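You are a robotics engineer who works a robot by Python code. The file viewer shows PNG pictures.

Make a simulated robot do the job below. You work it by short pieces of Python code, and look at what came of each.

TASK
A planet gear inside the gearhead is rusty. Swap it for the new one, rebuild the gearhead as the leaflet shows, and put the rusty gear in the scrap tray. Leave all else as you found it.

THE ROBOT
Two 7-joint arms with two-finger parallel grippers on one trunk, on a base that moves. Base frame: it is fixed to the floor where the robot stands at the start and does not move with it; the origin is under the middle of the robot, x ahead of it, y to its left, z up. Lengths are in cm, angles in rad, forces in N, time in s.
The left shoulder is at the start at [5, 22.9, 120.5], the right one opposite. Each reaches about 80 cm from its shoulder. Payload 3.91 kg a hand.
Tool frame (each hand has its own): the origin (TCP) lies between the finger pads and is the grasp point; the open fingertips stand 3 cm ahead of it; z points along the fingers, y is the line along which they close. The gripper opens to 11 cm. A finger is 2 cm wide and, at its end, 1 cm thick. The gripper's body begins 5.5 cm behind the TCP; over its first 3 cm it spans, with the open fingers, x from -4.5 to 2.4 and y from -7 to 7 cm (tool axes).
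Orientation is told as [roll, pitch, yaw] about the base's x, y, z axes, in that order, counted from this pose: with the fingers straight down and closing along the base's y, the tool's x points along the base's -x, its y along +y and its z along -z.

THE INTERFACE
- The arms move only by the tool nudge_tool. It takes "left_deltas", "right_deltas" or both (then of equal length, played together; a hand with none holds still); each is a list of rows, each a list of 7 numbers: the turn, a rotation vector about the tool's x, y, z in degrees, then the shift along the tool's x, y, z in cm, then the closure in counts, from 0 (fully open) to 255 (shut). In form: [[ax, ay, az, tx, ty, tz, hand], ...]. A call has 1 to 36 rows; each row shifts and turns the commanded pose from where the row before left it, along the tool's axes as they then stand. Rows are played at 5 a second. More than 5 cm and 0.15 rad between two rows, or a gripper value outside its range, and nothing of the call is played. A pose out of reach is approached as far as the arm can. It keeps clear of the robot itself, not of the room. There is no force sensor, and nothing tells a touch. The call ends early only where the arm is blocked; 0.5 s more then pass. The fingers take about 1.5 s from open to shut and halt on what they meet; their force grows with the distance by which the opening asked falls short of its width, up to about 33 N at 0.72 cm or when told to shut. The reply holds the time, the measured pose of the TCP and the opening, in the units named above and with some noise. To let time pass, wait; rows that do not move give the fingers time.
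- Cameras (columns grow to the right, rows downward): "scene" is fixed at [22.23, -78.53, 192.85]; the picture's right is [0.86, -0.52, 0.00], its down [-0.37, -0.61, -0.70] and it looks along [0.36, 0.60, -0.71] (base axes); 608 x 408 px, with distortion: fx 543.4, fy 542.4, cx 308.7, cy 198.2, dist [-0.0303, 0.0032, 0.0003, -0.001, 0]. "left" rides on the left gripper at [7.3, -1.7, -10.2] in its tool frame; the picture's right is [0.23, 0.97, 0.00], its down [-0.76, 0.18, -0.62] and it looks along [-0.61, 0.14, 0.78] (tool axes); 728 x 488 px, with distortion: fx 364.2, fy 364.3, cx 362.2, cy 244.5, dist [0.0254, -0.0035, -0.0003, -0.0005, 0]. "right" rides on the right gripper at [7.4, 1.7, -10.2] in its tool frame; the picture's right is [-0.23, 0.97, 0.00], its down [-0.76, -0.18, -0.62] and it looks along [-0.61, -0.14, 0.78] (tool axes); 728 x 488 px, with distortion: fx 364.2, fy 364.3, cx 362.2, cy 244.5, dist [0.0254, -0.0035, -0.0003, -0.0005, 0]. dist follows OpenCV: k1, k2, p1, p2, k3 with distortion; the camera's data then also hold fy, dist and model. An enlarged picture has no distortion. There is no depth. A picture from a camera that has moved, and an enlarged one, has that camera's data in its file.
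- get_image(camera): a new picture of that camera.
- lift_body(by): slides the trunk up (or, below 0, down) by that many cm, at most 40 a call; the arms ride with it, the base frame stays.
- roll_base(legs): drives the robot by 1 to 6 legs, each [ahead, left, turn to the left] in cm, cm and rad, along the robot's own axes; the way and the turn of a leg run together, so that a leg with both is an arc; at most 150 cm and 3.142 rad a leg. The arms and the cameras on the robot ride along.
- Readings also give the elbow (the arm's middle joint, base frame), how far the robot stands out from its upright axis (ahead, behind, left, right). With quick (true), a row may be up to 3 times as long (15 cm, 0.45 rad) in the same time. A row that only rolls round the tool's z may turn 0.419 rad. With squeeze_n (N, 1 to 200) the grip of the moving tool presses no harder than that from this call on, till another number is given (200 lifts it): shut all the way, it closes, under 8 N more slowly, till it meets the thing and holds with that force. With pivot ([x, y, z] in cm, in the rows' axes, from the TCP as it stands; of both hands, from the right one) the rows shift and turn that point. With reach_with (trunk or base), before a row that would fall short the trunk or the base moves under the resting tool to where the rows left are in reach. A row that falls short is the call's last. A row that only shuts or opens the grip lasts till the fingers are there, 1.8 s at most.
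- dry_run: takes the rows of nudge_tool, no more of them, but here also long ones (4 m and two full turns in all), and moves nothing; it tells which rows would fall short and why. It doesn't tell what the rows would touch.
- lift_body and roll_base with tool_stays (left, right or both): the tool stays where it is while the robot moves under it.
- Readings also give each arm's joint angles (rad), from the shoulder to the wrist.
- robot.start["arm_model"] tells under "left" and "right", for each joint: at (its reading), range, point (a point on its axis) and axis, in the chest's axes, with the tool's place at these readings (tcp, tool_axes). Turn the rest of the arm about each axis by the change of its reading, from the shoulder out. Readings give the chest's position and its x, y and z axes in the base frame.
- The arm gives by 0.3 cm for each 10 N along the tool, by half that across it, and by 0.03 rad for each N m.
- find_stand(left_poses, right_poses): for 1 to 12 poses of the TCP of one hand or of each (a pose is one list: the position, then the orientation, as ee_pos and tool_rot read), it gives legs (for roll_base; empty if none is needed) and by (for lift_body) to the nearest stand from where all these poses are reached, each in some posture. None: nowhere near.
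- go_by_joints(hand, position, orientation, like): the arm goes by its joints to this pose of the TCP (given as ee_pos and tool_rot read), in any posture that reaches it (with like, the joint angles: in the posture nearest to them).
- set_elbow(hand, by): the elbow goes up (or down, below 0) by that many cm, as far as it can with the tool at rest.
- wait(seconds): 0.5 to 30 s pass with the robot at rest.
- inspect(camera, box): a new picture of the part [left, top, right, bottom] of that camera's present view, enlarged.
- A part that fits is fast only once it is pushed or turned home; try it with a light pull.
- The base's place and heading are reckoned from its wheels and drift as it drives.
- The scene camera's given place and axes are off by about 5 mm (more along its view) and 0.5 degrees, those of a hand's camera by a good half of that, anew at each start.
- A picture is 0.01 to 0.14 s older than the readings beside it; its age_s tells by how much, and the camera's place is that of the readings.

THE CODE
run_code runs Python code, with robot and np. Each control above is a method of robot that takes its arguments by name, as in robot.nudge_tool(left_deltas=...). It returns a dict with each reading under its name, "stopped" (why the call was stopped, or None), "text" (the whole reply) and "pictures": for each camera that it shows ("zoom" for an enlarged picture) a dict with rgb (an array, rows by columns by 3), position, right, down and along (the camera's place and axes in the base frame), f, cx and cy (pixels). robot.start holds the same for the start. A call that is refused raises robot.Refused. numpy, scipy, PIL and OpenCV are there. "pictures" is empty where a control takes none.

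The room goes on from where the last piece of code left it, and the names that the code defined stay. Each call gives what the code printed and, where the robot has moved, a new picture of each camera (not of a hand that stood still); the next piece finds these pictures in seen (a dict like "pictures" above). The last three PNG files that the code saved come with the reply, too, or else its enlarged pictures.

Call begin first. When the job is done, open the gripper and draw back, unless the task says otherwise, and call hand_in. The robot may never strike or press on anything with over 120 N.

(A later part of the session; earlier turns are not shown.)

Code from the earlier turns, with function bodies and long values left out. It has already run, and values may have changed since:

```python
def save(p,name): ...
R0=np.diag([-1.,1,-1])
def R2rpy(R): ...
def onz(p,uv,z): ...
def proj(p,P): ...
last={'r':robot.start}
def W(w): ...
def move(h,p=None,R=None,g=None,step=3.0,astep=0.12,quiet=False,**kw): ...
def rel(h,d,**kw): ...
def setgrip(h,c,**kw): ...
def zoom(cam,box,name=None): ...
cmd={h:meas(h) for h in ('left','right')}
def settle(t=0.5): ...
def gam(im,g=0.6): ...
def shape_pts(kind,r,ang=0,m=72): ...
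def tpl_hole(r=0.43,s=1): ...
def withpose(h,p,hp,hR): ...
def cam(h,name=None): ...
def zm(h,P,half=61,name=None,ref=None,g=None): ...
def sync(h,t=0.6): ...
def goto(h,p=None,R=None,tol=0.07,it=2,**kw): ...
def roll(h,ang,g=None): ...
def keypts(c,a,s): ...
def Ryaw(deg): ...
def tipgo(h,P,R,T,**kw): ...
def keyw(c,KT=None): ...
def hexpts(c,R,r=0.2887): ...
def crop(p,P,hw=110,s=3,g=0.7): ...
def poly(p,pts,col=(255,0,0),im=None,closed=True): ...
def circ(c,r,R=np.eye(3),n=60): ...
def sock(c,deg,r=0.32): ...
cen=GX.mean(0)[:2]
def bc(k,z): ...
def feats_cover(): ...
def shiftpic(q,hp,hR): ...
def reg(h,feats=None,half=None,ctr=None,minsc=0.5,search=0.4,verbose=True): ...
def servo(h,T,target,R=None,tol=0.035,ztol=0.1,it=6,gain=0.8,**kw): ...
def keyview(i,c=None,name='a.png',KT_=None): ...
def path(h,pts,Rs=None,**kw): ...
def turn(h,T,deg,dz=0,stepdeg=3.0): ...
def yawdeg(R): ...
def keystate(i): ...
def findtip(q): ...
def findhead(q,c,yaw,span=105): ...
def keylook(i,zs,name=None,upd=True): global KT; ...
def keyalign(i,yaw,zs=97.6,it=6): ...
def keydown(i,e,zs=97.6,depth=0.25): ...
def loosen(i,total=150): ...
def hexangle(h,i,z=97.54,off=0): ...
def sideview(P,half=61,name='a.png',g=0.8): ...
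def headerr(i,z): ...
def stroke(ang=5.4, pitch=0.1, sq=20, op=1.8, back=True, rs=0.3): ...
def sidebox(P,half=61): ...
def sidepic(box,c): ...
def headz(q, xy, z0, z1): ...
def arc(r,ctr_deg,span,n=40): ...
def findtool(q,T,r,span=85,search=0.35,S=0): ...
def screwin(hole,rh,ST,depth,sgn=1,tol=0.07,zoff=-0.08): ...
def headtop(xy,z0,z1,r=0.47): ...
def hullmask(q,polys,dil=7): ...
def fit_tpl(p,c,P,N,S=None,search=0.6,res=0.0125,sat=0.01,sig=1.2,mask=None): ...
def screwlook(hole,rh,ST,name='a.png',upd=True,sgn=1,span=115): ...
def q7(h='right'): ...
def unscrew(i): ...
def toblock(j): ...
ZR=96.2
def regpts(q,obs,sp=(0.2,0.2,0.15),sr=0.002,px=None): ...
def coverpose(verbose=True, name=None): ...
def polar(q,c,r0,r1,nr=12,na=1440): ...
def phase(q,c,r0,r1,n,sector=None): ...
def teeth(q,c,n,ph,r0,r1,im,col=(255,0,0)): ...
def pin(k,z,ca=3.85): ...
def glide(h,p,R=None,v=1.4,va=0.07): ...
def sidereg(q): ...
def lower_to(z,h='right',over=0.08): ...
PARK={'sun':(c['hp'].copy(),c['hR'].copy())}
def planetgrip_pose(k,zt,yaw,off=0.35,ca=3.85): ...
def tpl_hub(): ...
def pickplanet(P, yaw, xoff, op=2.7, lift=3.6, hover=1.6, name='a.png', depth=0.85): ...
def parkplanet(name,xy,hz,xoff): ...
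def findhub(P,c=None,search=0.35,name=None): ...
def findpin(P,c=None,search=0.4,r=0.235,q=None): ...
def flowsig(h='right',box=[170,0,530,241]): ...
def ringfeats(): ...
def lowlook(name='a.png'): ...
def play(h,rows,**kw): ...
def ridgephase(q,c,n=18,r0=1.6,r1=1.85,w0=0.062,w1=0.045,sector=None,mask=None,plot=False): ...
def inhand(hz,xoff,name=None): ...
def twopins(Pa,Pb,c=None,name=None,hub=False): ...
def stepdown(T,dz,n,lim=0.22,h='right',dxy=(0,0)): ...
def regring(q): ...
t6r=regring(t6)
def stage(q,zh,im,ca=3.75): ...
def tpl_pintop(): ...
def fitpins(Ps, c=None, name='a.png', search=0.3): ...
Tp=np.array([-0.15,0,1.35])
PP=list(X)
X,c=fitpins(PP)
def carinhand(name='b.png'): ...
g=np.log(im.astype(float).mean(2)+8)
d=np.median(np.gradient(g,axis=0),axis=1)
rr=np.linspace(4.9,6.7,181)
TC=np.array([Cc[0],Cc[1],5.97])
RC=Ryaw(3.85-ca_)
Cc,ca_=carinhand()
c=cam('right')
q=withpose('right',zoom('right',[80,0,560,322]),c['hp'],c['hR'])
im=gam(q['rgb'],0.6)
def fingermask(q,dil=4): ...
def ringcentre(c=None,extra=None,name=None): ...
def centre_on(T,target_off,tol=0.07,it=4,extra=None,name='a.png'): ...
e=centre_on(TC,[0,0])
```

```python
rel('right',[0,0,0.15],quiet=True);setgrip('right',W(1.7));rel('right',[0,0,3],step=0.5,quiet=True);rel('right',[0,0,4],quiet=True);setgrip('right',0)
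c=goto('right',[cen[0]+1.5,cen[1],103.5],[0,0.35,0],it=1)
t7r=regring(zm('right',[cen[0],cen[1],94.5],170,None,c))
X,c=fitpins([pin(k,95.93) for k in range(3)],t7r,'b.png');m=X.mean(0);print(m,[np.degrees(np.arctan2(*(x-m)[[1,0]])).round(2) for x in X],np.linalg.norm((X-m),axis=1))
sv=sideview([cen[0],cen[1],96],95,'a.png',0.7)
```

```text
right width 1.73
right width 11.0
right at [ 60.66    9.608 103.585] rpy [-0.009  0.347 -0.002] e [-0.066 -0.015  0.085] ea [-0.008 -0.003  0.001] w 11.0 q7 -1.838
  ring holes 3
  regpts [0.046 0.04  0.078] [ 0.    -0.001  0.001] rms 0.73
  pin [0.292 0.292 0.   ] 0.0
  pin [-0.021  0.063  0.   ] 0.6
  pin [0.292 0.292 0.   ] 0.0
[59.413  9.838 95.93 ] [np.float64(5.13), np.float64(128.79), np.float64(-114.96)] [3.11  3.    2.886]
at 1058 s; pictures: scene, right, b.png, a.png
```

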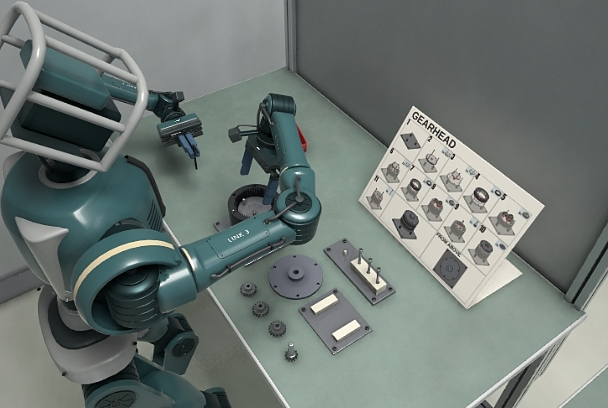

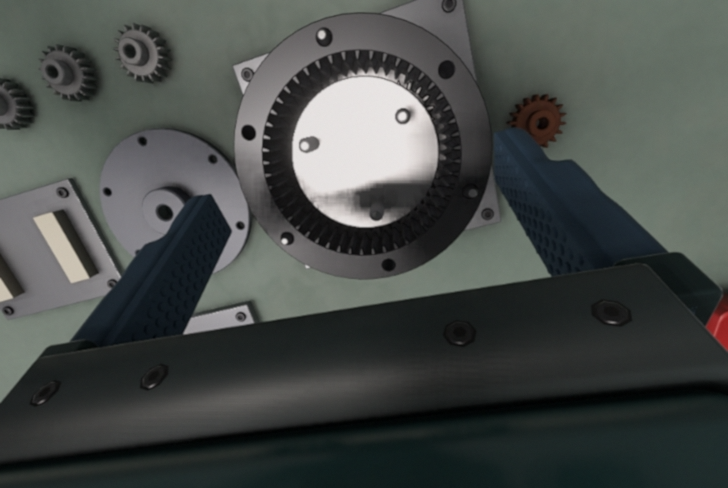

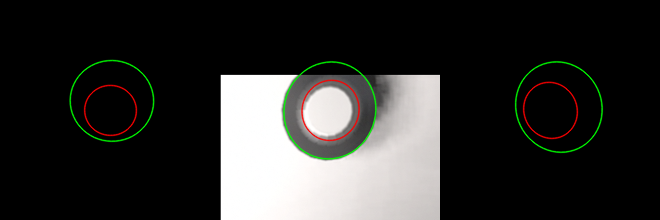

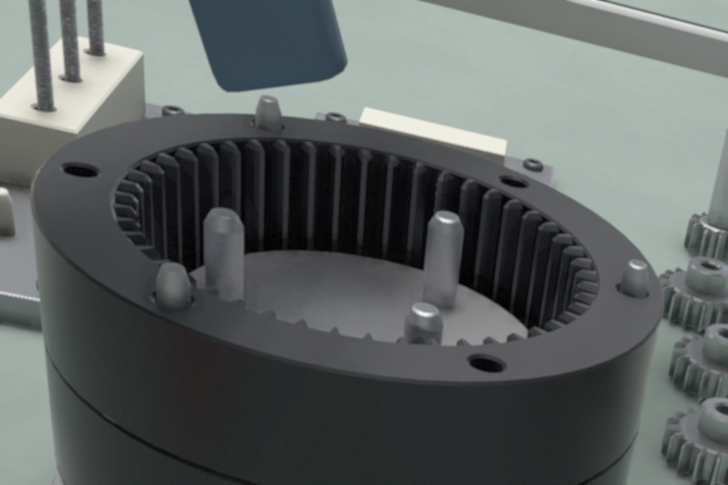

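```python
cfull=shiftpic(cam('right'),t7r['hp'],t7r['hR'])
X,c=fitpins([pin(k,95.93) for k in range(3)],cfull,'b.png');m=X.mean(0);print(m,[np.degrees(np.arctan2(*(x-m)[[1,0]])).round(2) for x in X],np.linalg.norm((X-m),axis=1))
UP=X.copy()
setgrip('right',W(2.7));move('right',[54,-4,104],[0,0,0],quiet=True)
def lookplanet(P,name='a.png'):
    c=goto('right',np.array(P)+[-0.5,0,7.5],[0,0,0],it=0);q=zm('right',P,75,None,c)
    X,s=fit_tpl(q,P,*tpl_hub(),search=0.5,res=0.01,sig=1.5,sat=0.005);Xd,s2=fit_tpl(q,X-[0,0,0.95],*tpl_hole(1.5,0),search=0.2,res=0.012,sat=0.005)
    ph=ridgephase(q,Xd);print('  planet',X,round(s,2),Xd-X,round(s2,2),ph);im=teeth(q,Xd,18,ph[0],1.2,1.7,gam(q['rgb']));poly(q,circ(X,0.8),(0,255,0),im=im);save(im,name)
    return X,ph[0]
Xp,php=lookplanet(np.r_[PARK['p2'][:2],87.02])
```

```text
pin [-0.018  0.053  0.   ] 0.66
  pin [-0.024  0.066  0.   ] 0.81
  pin [-0.023  0.048  0.   ] 0.85
[59.204  9.678 95.93 ] [np.float64(3.79), np.float64(123.78), np.float64(-116.11)] [3.003 3.01  3.007]
right width 2.77
right at [48.559 -6.013 94.578] rpy [ 0.001 -0.003 -0.003] e [-0.12   0.019  0.058] ea [ 0.001 -0.003 -0.003] w 2.77 q7 -1.412
  planet [49.092 -6.002 87.02 ] 0.81 [-0.022  0.009 -0.95 ] 0.71 (np.float64(8.75), 1.97)
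at 1063 s; pictures: scene, right, b.png, a.png
```

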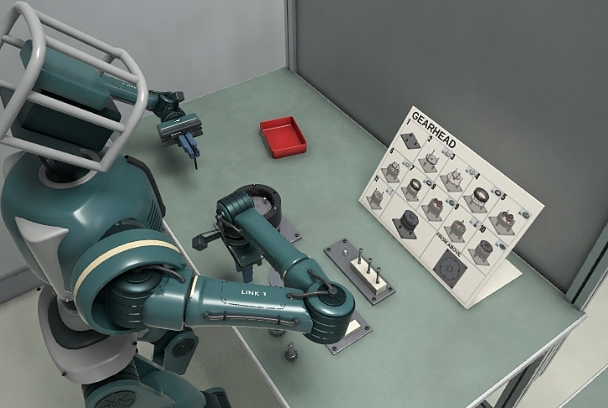

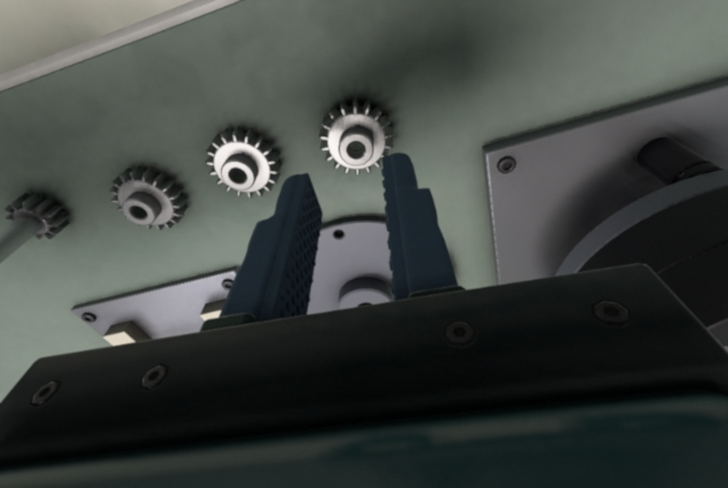

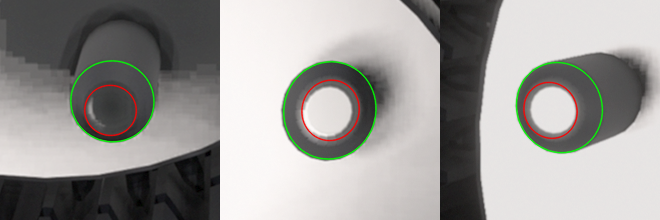

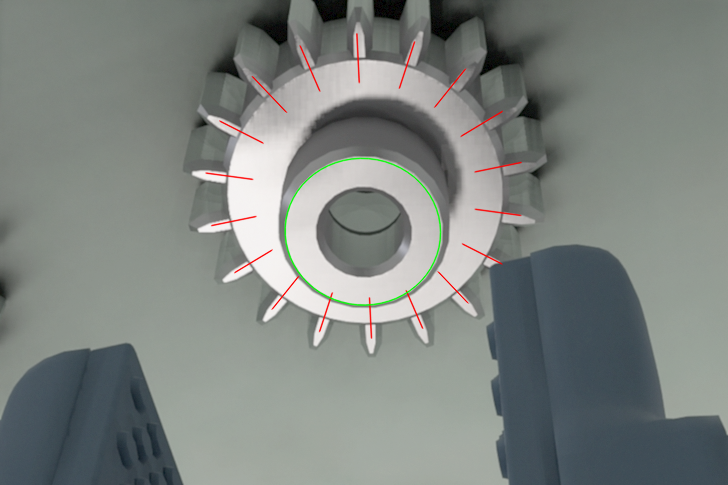

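```python
def fetchplanet(X,ph):
    hz=pickplanet(X,ph-10,-0.35,depth=0.78,lift=4,name=None)
    Tn,phn=inhand(hz,-0.35,'c.png');Tn[1]=0.5*Tn[1]
    return Tn,phn
def placeplanet(k,Tn,phn,yawk):
    TB=Tn+[0,0,2.1];dph=(phn-10+10)%20-10
    yaw=yawk-np.clip(dph,-6,6)*0.8;R=Ryaw(yaw)
    p=cmd['right'][0];glide('right',[p[0]+1,p[1],103]);glide('right',np.r_[UP[k][:2],98.3]-R@TB,Ryaw(0))
    n=int(np.ceil(abs(yaw)/120))
    for j in range(n): glide('right',cmd['right'][0],Ryaw(yaw*(j+1)/n),va=0.1)
    tipgo('right',np.r_[UP[k][:2],96.6],R,TB,it=1,step=0.6)
    ex=lambda c:[circ(c['hp']+c['hR']@TB,2.05)+circ(c['hp']+c['hR']@(TB-[0,0,1.2]),2.05)]
    e=centre_on(TB,UP[k][:2]-cen,extra=ex)
    if np.hypot(*e[:2])>0.12: raise Exception('not centred')
    c=cam('right');z=(c['hp']+c['hR']@TB)[2]
    if not stepdown(TB,0.3,int((z-94.25)/0.3),lim=0.3): raise Exception('blocked')
    c=cam('right');z=(c['hp']+c['hR']@TB)[2];stepdown(TB,(z-93.85)/2,2,lim=0.3)
    inhand(Tn[2],Tn[0],'b.png')
    c=cam('right');z=(c['hp']+c['hR']@TB)[2]
    if z>94.2: raise Exception('not down')
    setgrip('right',W(2.5));rel('right',[0,0,3],step=0.5,quiet=True);rel('right',[0,0,4],quiet=True);roll('right',np.radians(yaw))
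Tn,phn=fetchplanet(Xp,php)
placeplanet(2,Tn,phn,-116.15)
```

```text
right at [48.765 -5.877 90.837] rpy [-0.001 -0.003 -0.022] e [ 0.023  0.116 -0.003] ea [-0.001 -0.003 -0.   ] w 2.77 q7 -1.415
  hub [0.004 0.05  0.   ] 0.69 err [0.025 0.065 1.598]
  hub [-0.071  0.056  0.   ] 0.64 err [-0.019  0.079  1.031]
right width 1.7
  gripped at [48.644 -6.031 89.289] hub top in tool z 2.2694088508445844
  in hand [-0.447 -0.022  2.269] 0.39 phase (np.float64(9.375), 1.63)
right at [ 58.097   7.311 101.037] rpy [ 0.006 -0.004 -2.019] e [ 0.013 -0.064  0.067] ea [-0.006 -0.003 -0.001] w 1.7 q7 0.442
  ring [-0.045 -0.118] 0.37 err [0.073 0.027] z 96.67 rpy [ 0.006 -0.004 -2.019]
  ring [-0.048 -0.126] 0.38 err [0.    0.016] z 96.62 rpy [ 0.005 -0.003 -2.019]
   at [57.827  6.892 96.328] lag 0.01 rp [ 0.005 -0.004]
   at [57.895  6.89  96.031] lag 0.01 rp [ 0.006 -0.003]
   at [57.9    6.858 95.722] lag -0.0 rp [ 0.004 -0.004]
   at [57.948  6.984 95.377] lag -0.05 rp [ 0.004 -0.004]
   at [58.031  6.914 95.093] lag -0.03 rp [ 0.004 -0.004]
   at [57.954  6.967 94.796] lag -0.03 rp [ 0.005 -0.003]
   at [57.882  6.815 94.444] lag -0.08 rp [ 0.005 -0.004]
   at [57.861  6.893 94.092] lag -0.06 rp [ 0.006 -0.005]
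   at [57.732  6.949 93.963] lag 0.11 rp [ 0.005 -0.005]
  in hand [-0.419 -0.026  2.269] 0.44 phase (np.float64(8.75), 1.56)
right width 2.48
at 1106 s; pictures: scene, right, c.png, a.png, b.png
```

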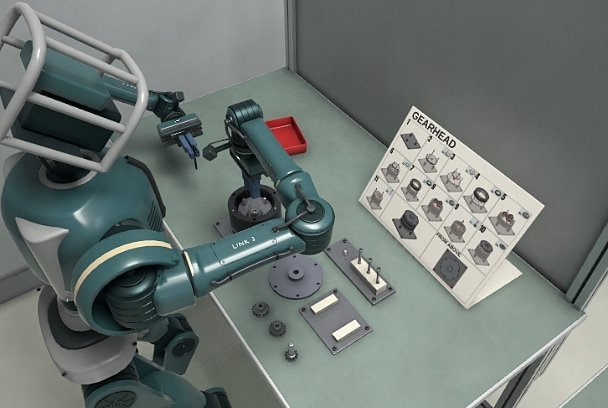

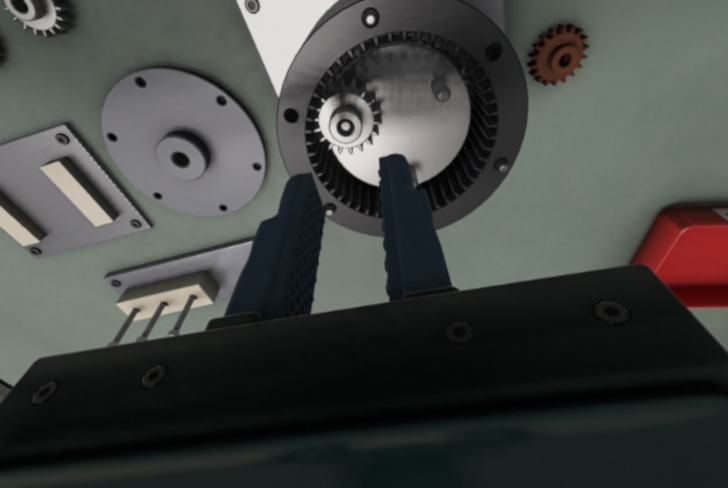

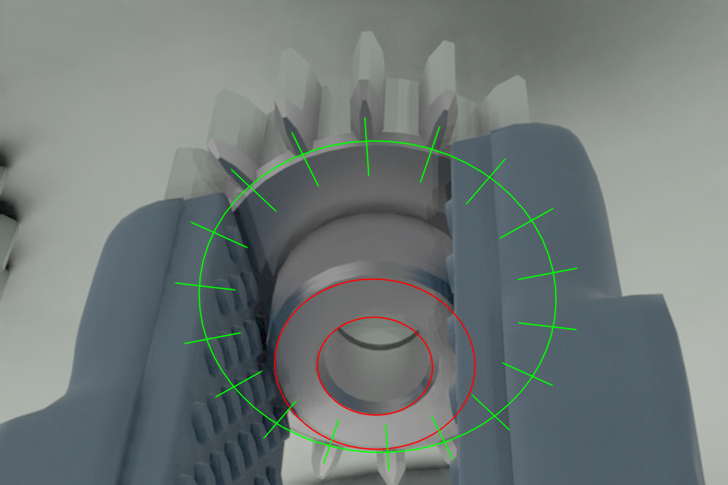

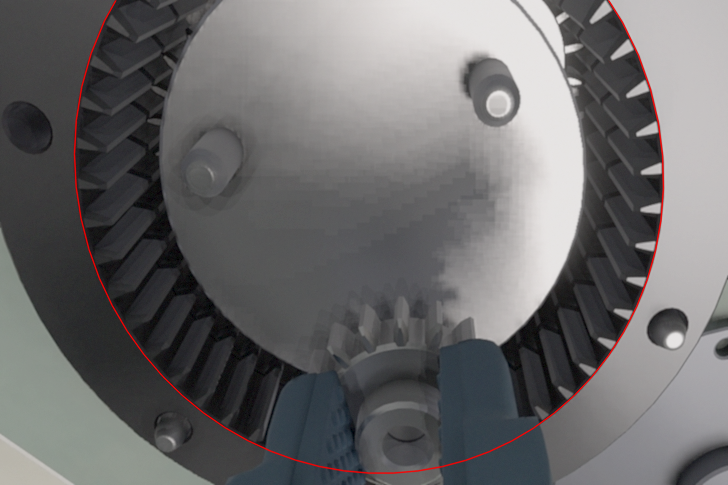

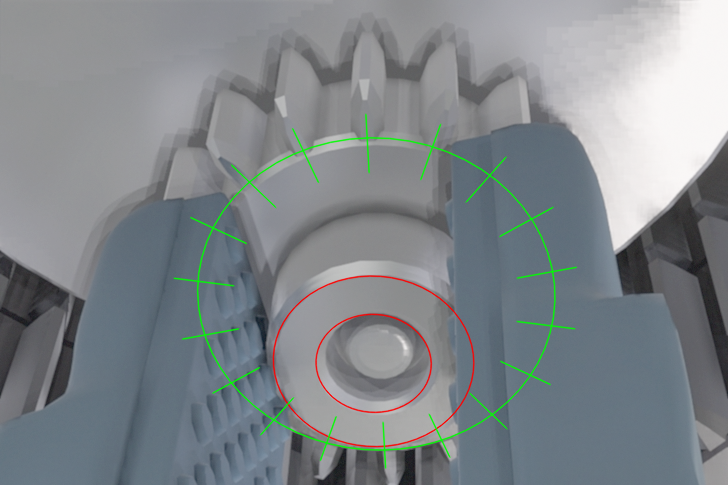

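```python
setgrip('right',W(2.7));move('right',[52,-8,104],[0,0,0],quiet=True)
Xp,php=lookplanet(np.r_[PARK['p1'][:2],87.02])
Tn,phn=fetchplanet(Xp,php)
placeplanet(1,Tn,phn,-236.15)
```

```text
right width 2.71
right at [ 48.582 -12.636  94.42 ] rpy [-0.001 -0.005  0.002] e [ 0.06  -0.149 -0.1  ] ea [-0.001 -0.005  0.002] w 2.71 q7 -1.587
  planet [ 49.083 -12.456  87.02 ] 0.8 [-0.03 -0.03 -0.95] 0.71 (np.float64(6.875), 1.84)
right at [ 48.679 -12.363  90.861] rpy [ 0.003  0.002 -0.054] e [-0.055  0.074  0.021] ea [0.003 0.002 0.001] w 2.71 q7 -1.553
  hub [-0.019 -0.02   0.   ] 0.7 err [-0.04   0.102  1.62 ]
  hub [-0.044 -0.032  0.   ] 0.64 err [-0.026  0.055  0.895]
right width 1.6
  gripped at [ 48.667 -12.368  89.28 ] hub top in tool z 2.2599660436881805
  in hand [-0.322 -0.042  2.26 ] 0.41 phase (np.float64(9.625), 1.63)
Traceback (most recent call last):
  File "code97", line 5, in <module>
    placeplanet(1,Tn,phn,-236.15)
    ~~~~~~~~~~~^^^^^^^^^^^^^^^^^^
  File "code96", line 9, in placeplanet
    p=cmd['right'][0];glide('right',[p[0]+1,p[1],103]);glide('right',np.r_[UP[k][:2],98.3]-R@TB,Ryaw(0))
                                                       ~~~~~^^^^^^^^^^^^^^^^^^^^^^^^^^^^^^^^^^^^^^^^^^^^
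  File "code64", line 9, in glide
    if abs(w-w0)>0.25: raise Exception('grip changed %s -> %s'%(w0,w))
                       ^^^^^^^^^^^^^^^^^^^^^^^^^^^^^^^^^^^^^^^^^^^^^^^
Exception: grip changed 1.6 -> 0.0
at 1129 s; pictures: scene, right, a.png, c.png
```

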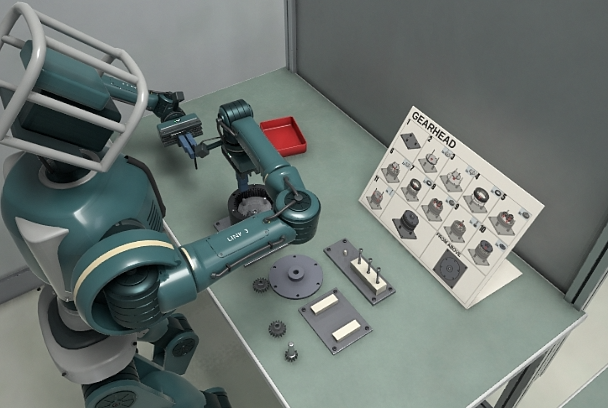

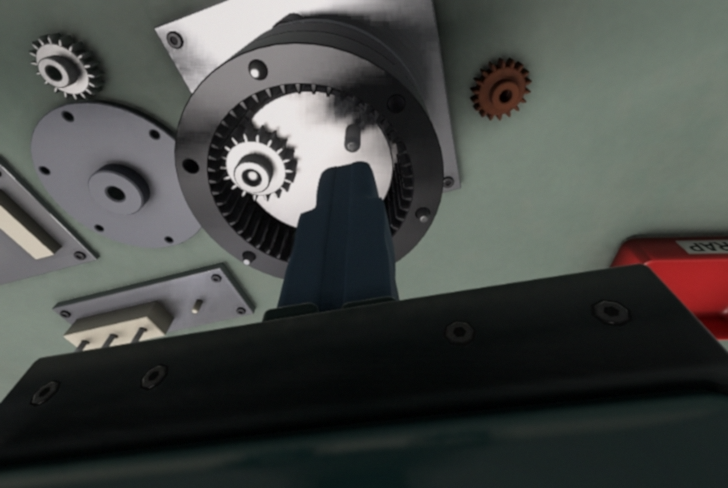

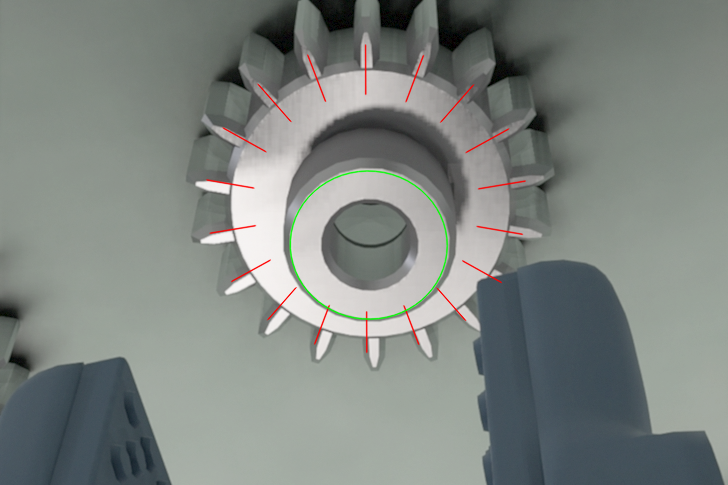

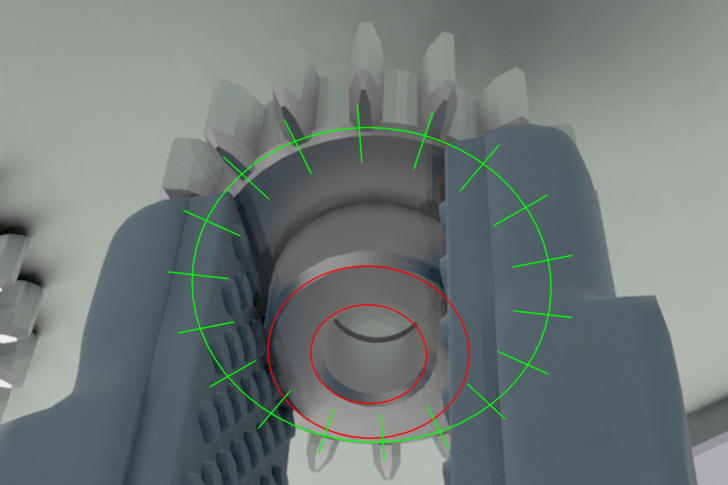

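```python
c=sync('right');Pd=onz(c,(55,72),87.02);print(Pd)
setgrip('right',W(2.7));move('right',[53,-4,104],[0,0,0],quiet=True)
Xp,php=lookplanet(Pd)
zoom('scene',[215,235,345,370],'b.png')
```

```text
[52.236 -6.132 87.02 ]
right width 2.67
right at [51.647 -6.217 94.597] rpy [-0.001 -0.005 -0.   ] e [-0.088 -0.085  0.077] ea [-0.001 -0.005 -0.   ] w 2.67 q7 -1.524
  planet [52.18  -6.493 87.02 ] 0.83 [ 0.004  0.006 -0.95 ] 0.84 (np.float64(4.875), 2.68)
at 1134 s; pictures: scene, right, a.png, b.png
```

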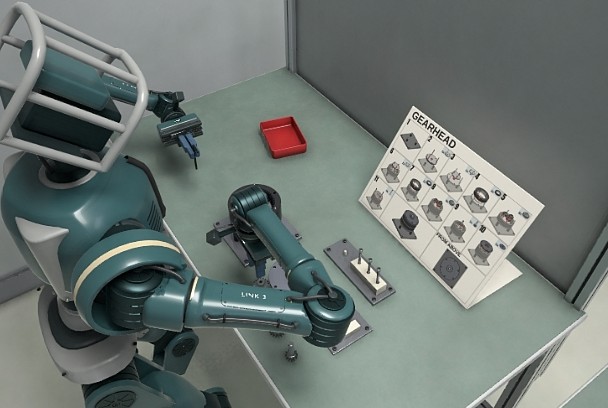

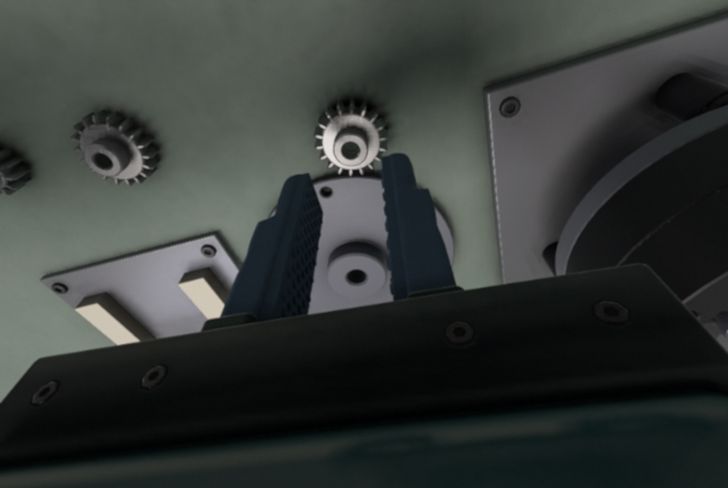

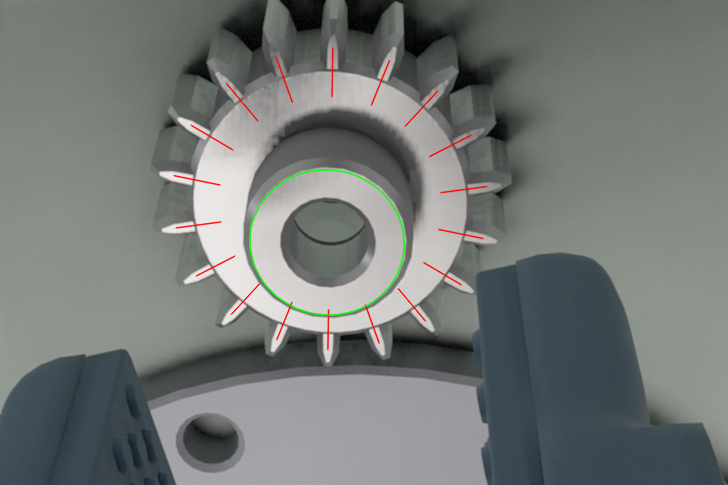

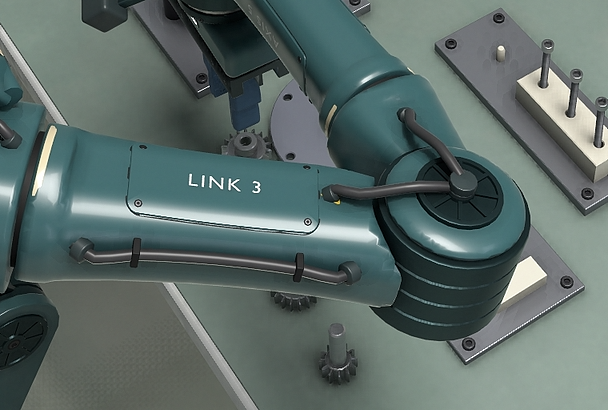

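```python
def fetchplanet(X,ph):
    hz=pickplanet(X,ph-10,-0.3,depth=0.88,lift=4,name=None)
    Tn,phn=inhand(hz,-0.3,'c.png');Tn[1]=0.5*Tn[1]
    return Tn,phn
Tn,phn=fetchplanet(Xp,php)
placeplanet(1,Tn,phn,-236.15)
```

```text
right at [51.889 -6.435 90.856] rpy [-0.002 -0.003 -0.088] e [0.008 0.031 0.116] ea [-0.003 -0.003  0.002] w 2.67 q7 -1.471
  hub [-0.01   0.097  0.   ] 0.68 err [ 0.024 -0.07   1.717]
  hub [0.081 0.064 0.   ] 0.6 err [ 0.05  -0.004  1.002]
right width 1.65
  gripped at [52.024 -6.428 89.17 ] hub top in tool z 2.150252941918282
  in hand [-0.158 -0.028  2.15 ] 0.42 phase (np.float64(9.875), 1.49)
right at [ 57.582  12.051 100.758] rpy [0.002 0.002 2.162] e [-0.025  0.011 -0.092] ea [-0.003  0.001 -0.001] w 1.64 q7 2.545
  ring [-0.118 -0.026] 0.41 err [0.089 0.025] z 96.51 rpy [0.002 0.002 2.162]
  ring [-0.068  0.06 ] 0.43 err [ 0.055 -0.088] z 96.63 rpy [0.004 0.001 2.162]
  ring [-0.039 -0.066] 0.38 err [-0.026 -0.047] z 96.64 rpy [0.004 0.002 2.161]
   at [57.466 12.168 96.284] lag -0.06 rp [0.003 0.001]
   at [57.479 12.141 96.188] lag 0.15 rp [0.003 0.   ]
   at [57.417 12.158 95.715] lag -0.03 rp [0.002 0.001]
   at [57.514 12.146 95.345] lag -0.1 rp [0.004 0.005]
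   at [57.539 12.132 95.15 ] lag 0.01 rp [0.003 0.001]
   at [57.565 12.087 94.894] lag 0.05 rp [0.003 0.001]
   at [57.54  12.057 94.502] lag -0.04 rp [0.002 0.001]
   at [57.438 12.03  94.312] lag 0.14 rp [0.002 0.003]
   at [57.453 12.069 94.06 ] lag 0.21 rp [0.001 0.001]
  in hand [-0.173  0.021  2.15 ] 0.47 phase (np.float64(10.25), 1.58)
right width 2.54
at 1185 s; pictures: scene, right, c.png, a.png, b.png
```

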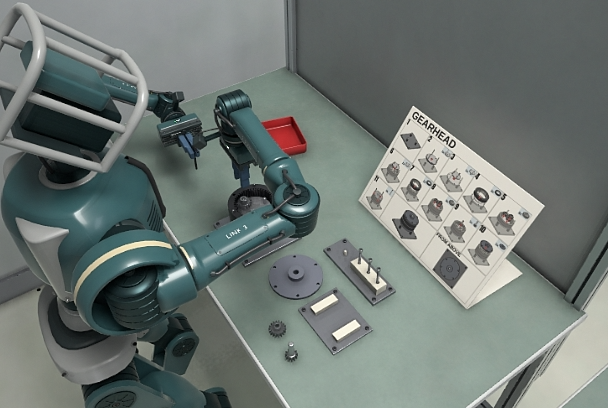

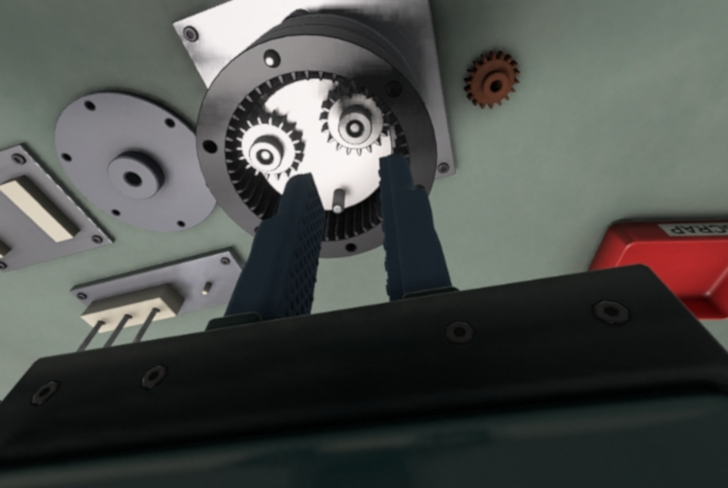

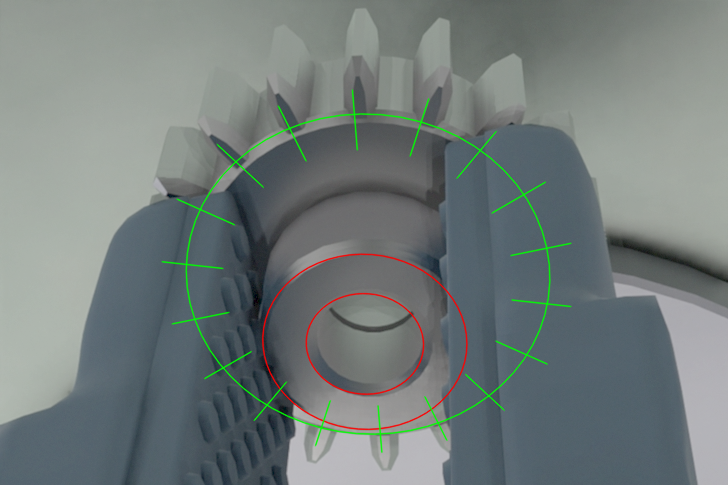

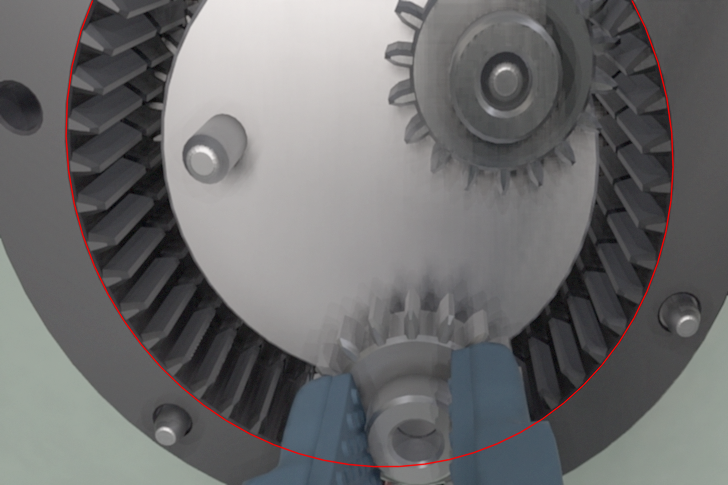

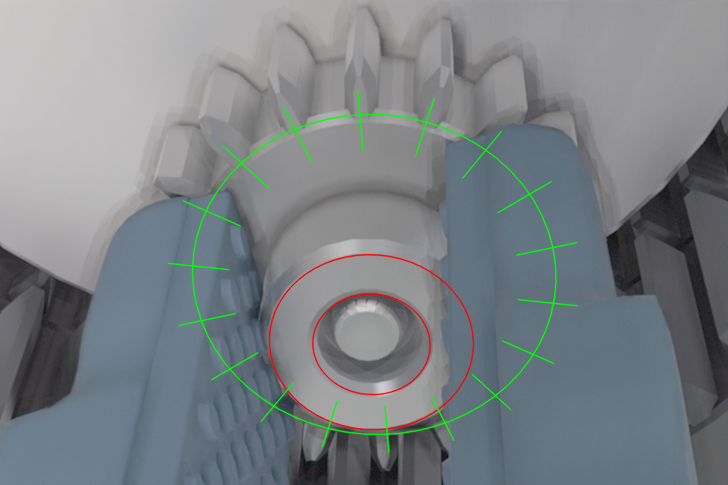

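```python
setgrip('right',W(2.7));move('right',[52,-12,104],[0,0,0],quiet=True)
Xp,php=lookplanet(np.r_[PARK['p0'][:2],87.02])
Tn,phn=fetchplanet(Xp,php)
glide('right',[50,-14,90.5]);glide('right',[50,-4,90.5])
placeplanet(0,Tn,phn,3.85)
setgrip('right',0);c=goto('right',[cen[0]+1.5,cen[1],104.5],[0,0.35,0],it=1)
t8r=regring(zm('right',[cen[0],cen[1],95],170,None,c));im=gam(t8r['rgb'],0.6);st=stage(t8r,96.05,im,3.8);save(im,'a.png')
sideview([cen[0],cen[1],96],95,'c.png',0.7)
```

```text
right width 2.72
right at [ 49.349 -19.018  94.536] rpy [-0.003 -0.     0.002] e [-0.153 -0.104  0.016] ea [-0.003 -0.     0.002] w 2.72 q7 -1.827
  planet [ 49.943 -18.895  87.02 ] 0.81 [-0.015  0.013 -0.95 ] 0.76 (np.float64(11.0), 2.03)
right at [ 49.554 -18.889  90.645] rpy [-0.004  0.001  0.019] e [-0.089  0.012 -0.095] ea [-0.004  0.001  0.001] w 2.72 q7 -1.854
  hub [-0.069 -0.01   0.   ] 0.68 err [-0.023  0.015  1.504]
  hub [ 0.042 -0.04   0.   ] 0.61 err [ 0.055 -0.019  1.116]
right width 1.7
  gripped at [ 49.647 -18.897  89.195] hub top in tool z 2.1754487673868397
  in hand [-0.229 -0.031  2.175] 0.43 phase (np.float64(10.0), 1.62)
right at [ 61.924   9.896 100.794] rpy [ 0.002 -0.002  0.065] e [-0.046  0.02  -0.082] ea [ 0.002 -0.002 -0.002] w 1.68 q7 -1.775
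  ring [-0.024  0.022] 0.42 err [-0.013  0.006] z 96.52 rpy [ 0.002 -0.002  0.065]
   at [62.166  9.905 96.272] lag 0.05 rp [ 0.003 -0.002]
   at [62.182  9.877 95.928] lag 0.01 rp [ 0.002 -0.002]
   at [62.191  9.934 95.669] lag 0.05 rp [ 0.003 -0.003]
   at [62.191  9.822 95.363] lag 0.05 rp [-0.001 -0.   ]
   at [62.173  9.948 95.111] lag 0.09 rp [ 0.003 -0.002]
   at [62.206  9.876 94.822] lag 0.1 rp [-0. -0.]
   at [62.222  9.873 94.388] lag -0.03 rp [-0.001  0.001]
   at [62.197  9.913 94.292] lag 0.17 rp [0.001 0.001]
   at [62.218  9.899 94.076] lag 0.23 rp [ 0.    -0.001]
  in hand [-0.235 -0.013  2.175] 0.46 phase (np.float64(16.125), 1.58)
right width 2.45
right width 10.99
right at [ 60.652   9.644 104.525] rpy [-0.002  0.352 -0.006] e [-0.073  0.022  0.025] ea [-0.002  0.002 -0.005] w 10.99 q7 -1.841
  ring holes 3
  regpts [0.195 0.045 0.044] [ 0.    -0.     0.001] rms 0.43
0 [62.219  9.849 95.1  ] 0.72 3.002 4.33 (np.float64(13.625), 1.59)
1 [57.534 12.108 95.1  ] 0.77 3.006 124.24 (np.float64(14.5), 1.73)
2 [57.94   6.973 95.1  ] 0.82 2.944 -115.88 (np.float64(14.25), 2.23)
at 1234 s; pictures: scene, right, b.png, a.png, c.png
```

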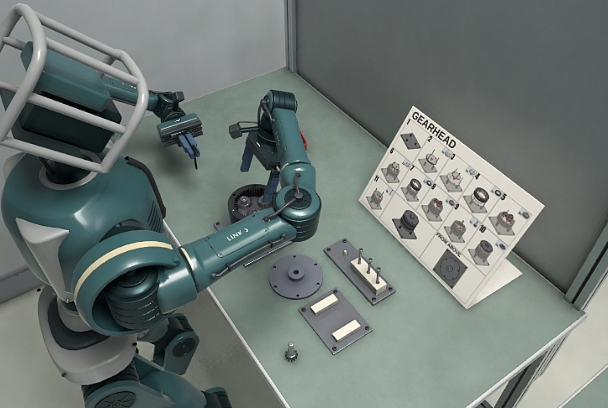

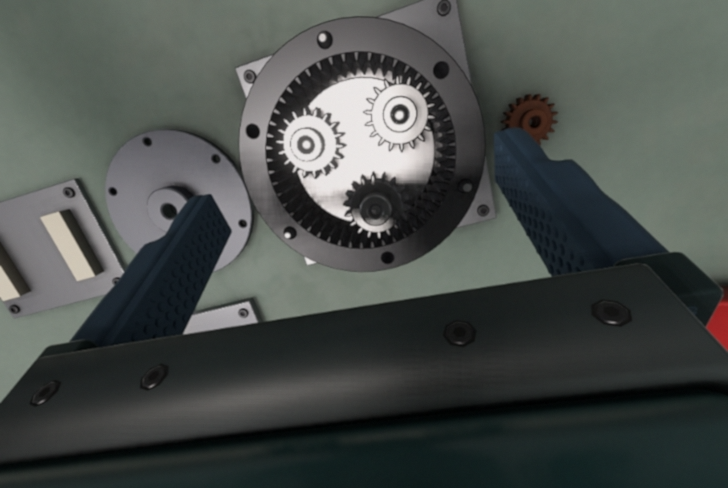

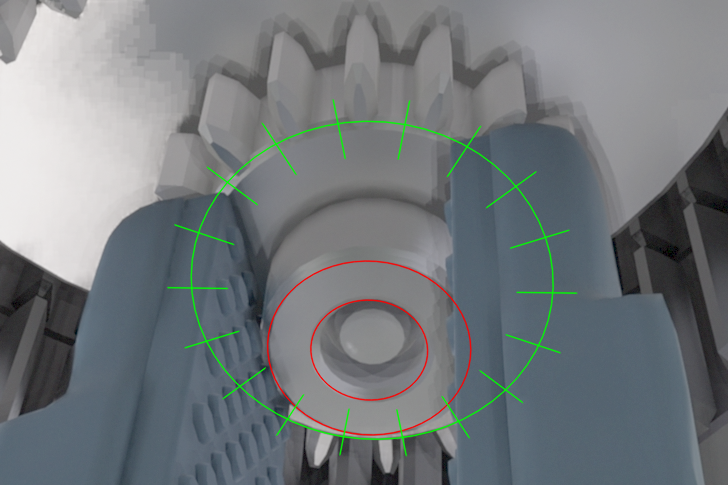

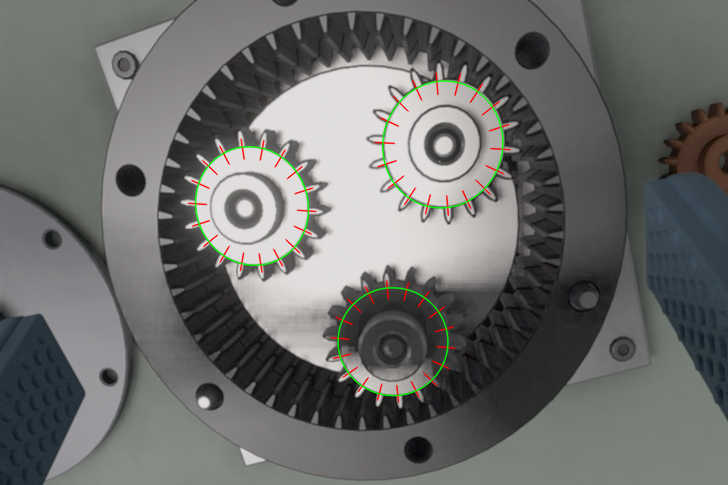

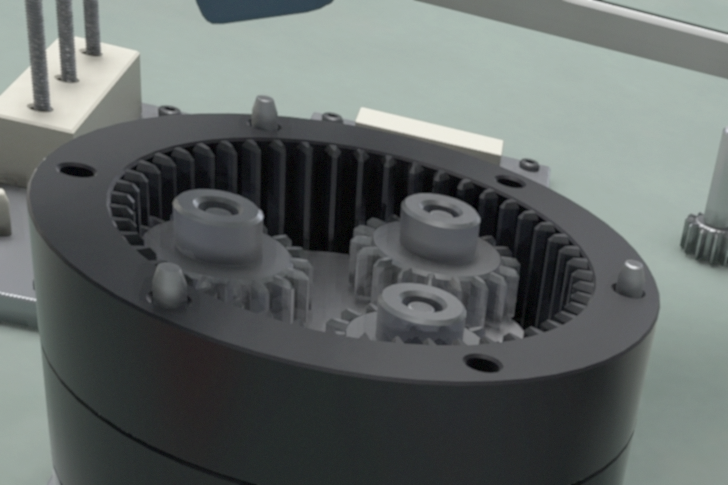

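```python
setgrip('right',W(2.6));move('right',[52,-12,104],[0,0,0],quiet=True)
PS=PARK['sun'][0].copy();c=goto('right',PS+[0,0,5],[0,0,0],it=1)
def looksun(c,top,name='a.png'):
    q=zm('right',top-[0,0,2.5],75,None,c)
    X,s=fit_tpl(q,top-[0,0,0.12],*tpl_hole(0.6,0),search=0.4,res=0.01,sat=0.01);F_=np.r_[X[:2],top[2]-3.9]
    ph=ridgephase(q,F_,12,1.0,1.25,0.06,0.04,sector=(180+yawdeg(c['hR']),100));print('  sun',X,round(s,2),ph)
    im=teeth(q,F_,12,ph[0],0.7,1.15,gam(q['rgb'],0.6));poly(q,circ(X,0.6),(0,255,0),im=im);poly(q,circ(F_,0.92),(0,255,0),im=im);save(im,name);return X,ph[0]
ST0=np.array([PS[0],PS[1],PS[2]-0.7]);Xs,phs=looksun(c,ST0)
```

```text
right width 2.59
right at [ 49.486 -25.918  96.029] rpy [0.003 0.001 0.003] e [-0.077  0.139 -0.056] ea [0.003 0.001 0.003] w 2.59 q7 -2.105
  sun [ 49.408 -26.004  90.265] 0.5 (np.float64(4.25), 2.6)
at 1241 s; pictures: scene, right, a.png
```

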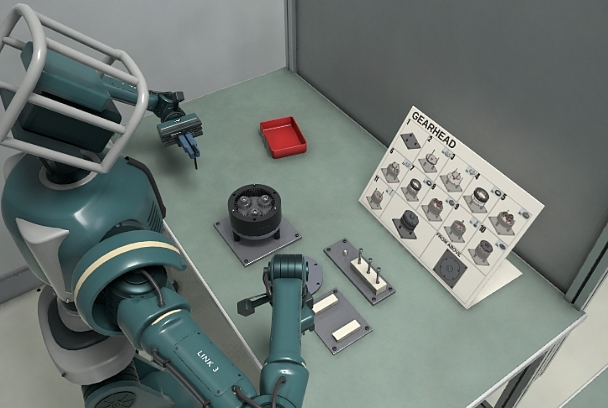

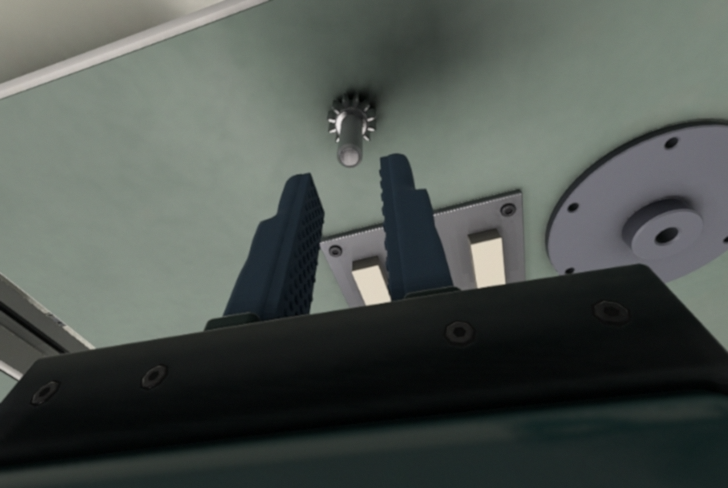

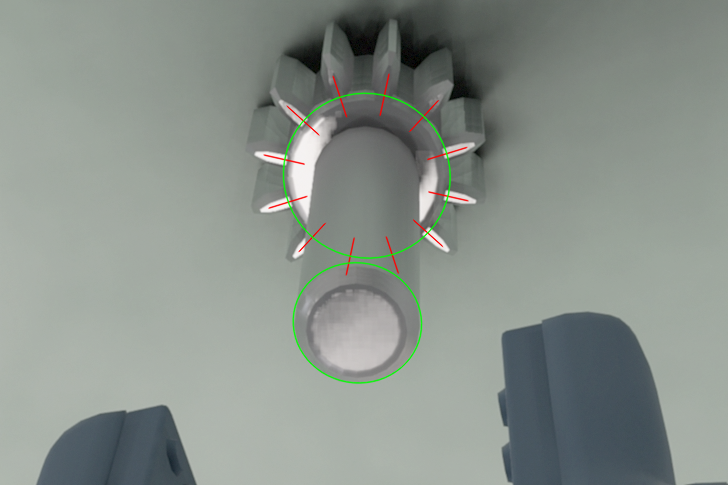

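```python
c=goto('right',[Xs[0],Xs[1],93.6],[0,0,0],it=1,step=1);Xs,phs=looksun(c,np.r_[Xs[:2],ST0[2]]);e=c['hp']-Xs
rel('right',[-e[0],-e[1],90.9-c['hp'][2]],step=0.5,quiet=True);settle();c=cam('right');print(c['hp'])
setgrip('right',255);settle();c=cam('right');zt=c['hp'][2]-ST0[2]
rel('right',[0,0,1.5],step=0.3,quiet=True);settle();c=cam('right')
def suninhand(name='b.png'):
    q=zoom('right',[280,110,420,204]);qt=withpose('right',q,np.zeros(3),R0)
    fm=hullmask(qt,[[R0@np.array([sx*1.05,sy,z]) for sx in(-1,1) for sy in ys for z in (3,-2)] for ys in ((0.5,2.0),(-0.5,-2.0))],3)
    P,N=arc(0.92,180,70);X,s=fit_tpl(qt,R0@np.array([0,0,zt+3.9]),P,N,search=0.2,res=0.01,sat=0.005,mask=fm)
    ph=ridgephase(qt,X,12,1.0,1.25,0.06,0.04,sector=(180,70),mask=fm)
    im=teeth(qt,X,12,ph[0],0.7,1.15,gam(q['rgb'],0.5));poly(qt,circ(X,0.92),(0,255,0),im=im);save(im,name);print('  sun in hand',R0@X,round(s,2),ph);return R0@X,ph[0]
Ts,phs=suninhand()
glide('right',[50,-15,92.4]);glide('right',[50,-4,92.4]);glide('right',[51,-4,104]);glide('right',[cen[0],cen[1],103.6])
```

```text
right at [ 49.376 -25.945  93.516] rpy [-0.004 -0.002  0.004] e [-0.031  0.059 -0.084] ea [-0.004 -0.002  0.004] w 2.59 q7 -2.089
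  sun [ 49.44  -26.097  90.265] 0.58 (np.float64(4.5), 2.09)
[ 49.49  -26.313  90.976]
right width 1.08
  sun in hand [-0.034 -0.016  4.491] 0.61 (np.float64(1.375), 1.74)
at 1262 s; pictures: scene, right, a.png, b.png
```

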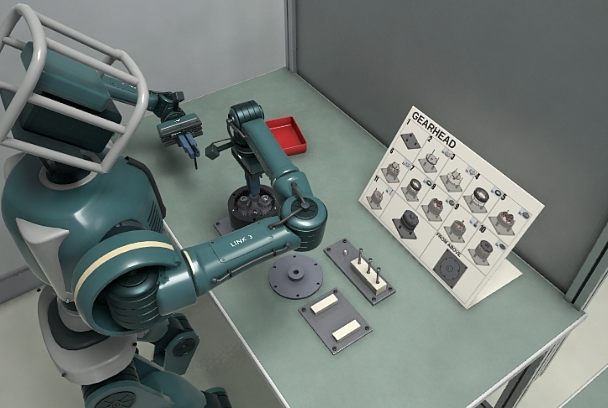

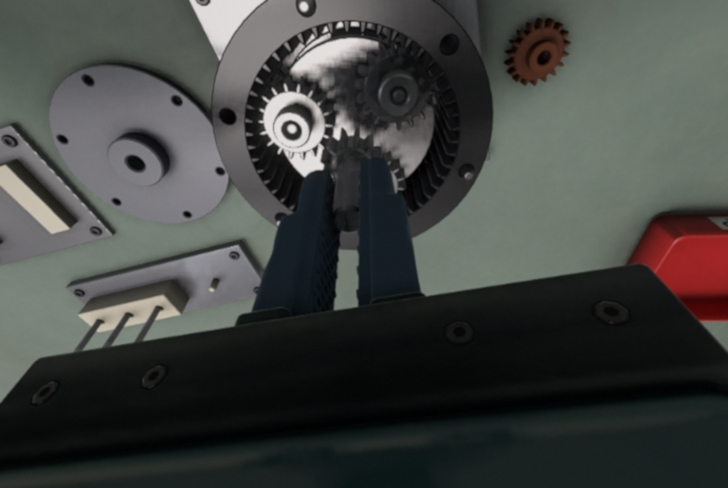

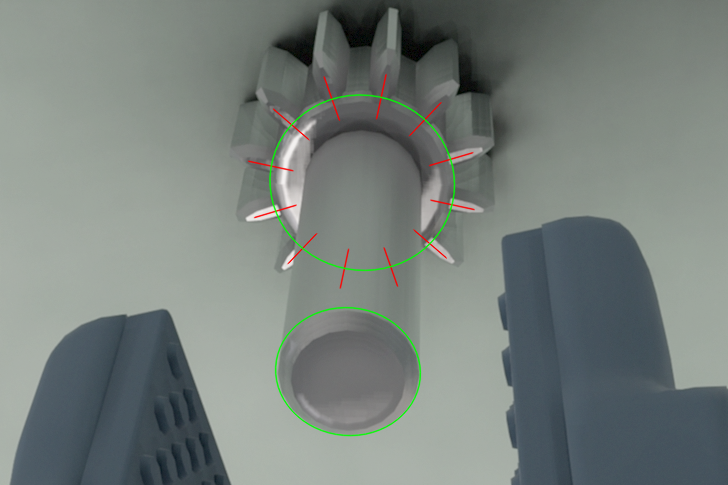

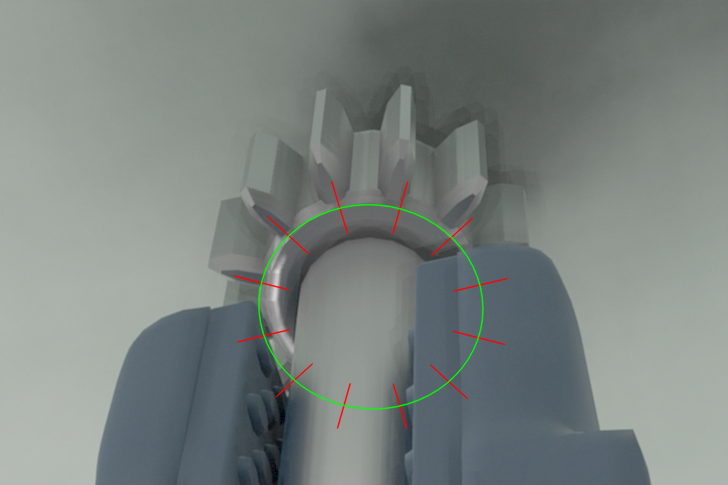

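```python
TS=np.array([Ts[0],Ts[1],zt+5.45]);print(TS)
tipgo('right',np.r_[cen,96.8],Ryaw(1.5),TS,it=1,step=0.6);stepdown(TS,0.6,2,lim=0.3)
e=centre_on(TS,[0,0.02])
c=cam('right');z=(c['hp']+c['hR']@TS)[2]
ok=stepdown(TS,0.2,int(round((z-93.85)/0.2)),lim=0.27)
suninhand();sideview([cen[0],cen[1],96.5],95,'c.png',0.7)
```

```text
[-0.034 -0.016  6.041]
right at [ 59.226   9.641 102.753] rpy [-0.004 -0.001  0.025] e [ 0.035  0.004 -0.088] ea [-0.003 -0.001 -0.001] w 1.08 q7 -1.641
   at [59.325  9.651 96.188] lag 0.08 rp [-0.003 -0.001]
   at [59.262  9.572 95.716] lag 0.2 rp [-0.003 -0.001]
  ring [-0.002  0.024] 0.62 err [ 0.039 -0.094] z 95.72 rpy [-0.003 -0.001  0.026]
  ring [0.014 0.013] 0.63 err [0.016 0.032] z 95.62 rpy [-0.004 -0.001  0.027]
   at [59.272  9.647 95.434] lag 0.01 rp [-0.003 -0.   ]
   at [59.224  9.656 95.181] lag -0.04 rp [-0.003 -0.001]
   at [59.233  9.657 95.058] lag 0.04 rp [-0.003 -0.001]
   at [59.214  9.78  94.827] lag 0.0 rp [-0.004 -0.001]
   at [59.225  9.625 94.732] lag 0.11 rp [-0.004 -0.002]
   at [59.292  9.716 94.468] lag 0.05 rp [-0.004 -0.001]
   at [59.323  9.693 94.364] lag 0.14 rp [-0.003 -0.002]
   at [59.239  9.705 94.058] lag 0.04 rp [-0.003 -0.001]
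   at [59.25   9.704 94.026] lag 0.2 rp [-0.003 -0.002]
  sun in hand [-0.027  0.038  4.491] 0.59 (np.float64(3.5), 1.97)
at 1279 s; pictures: scene, right, a.png, b.png, c.png
```

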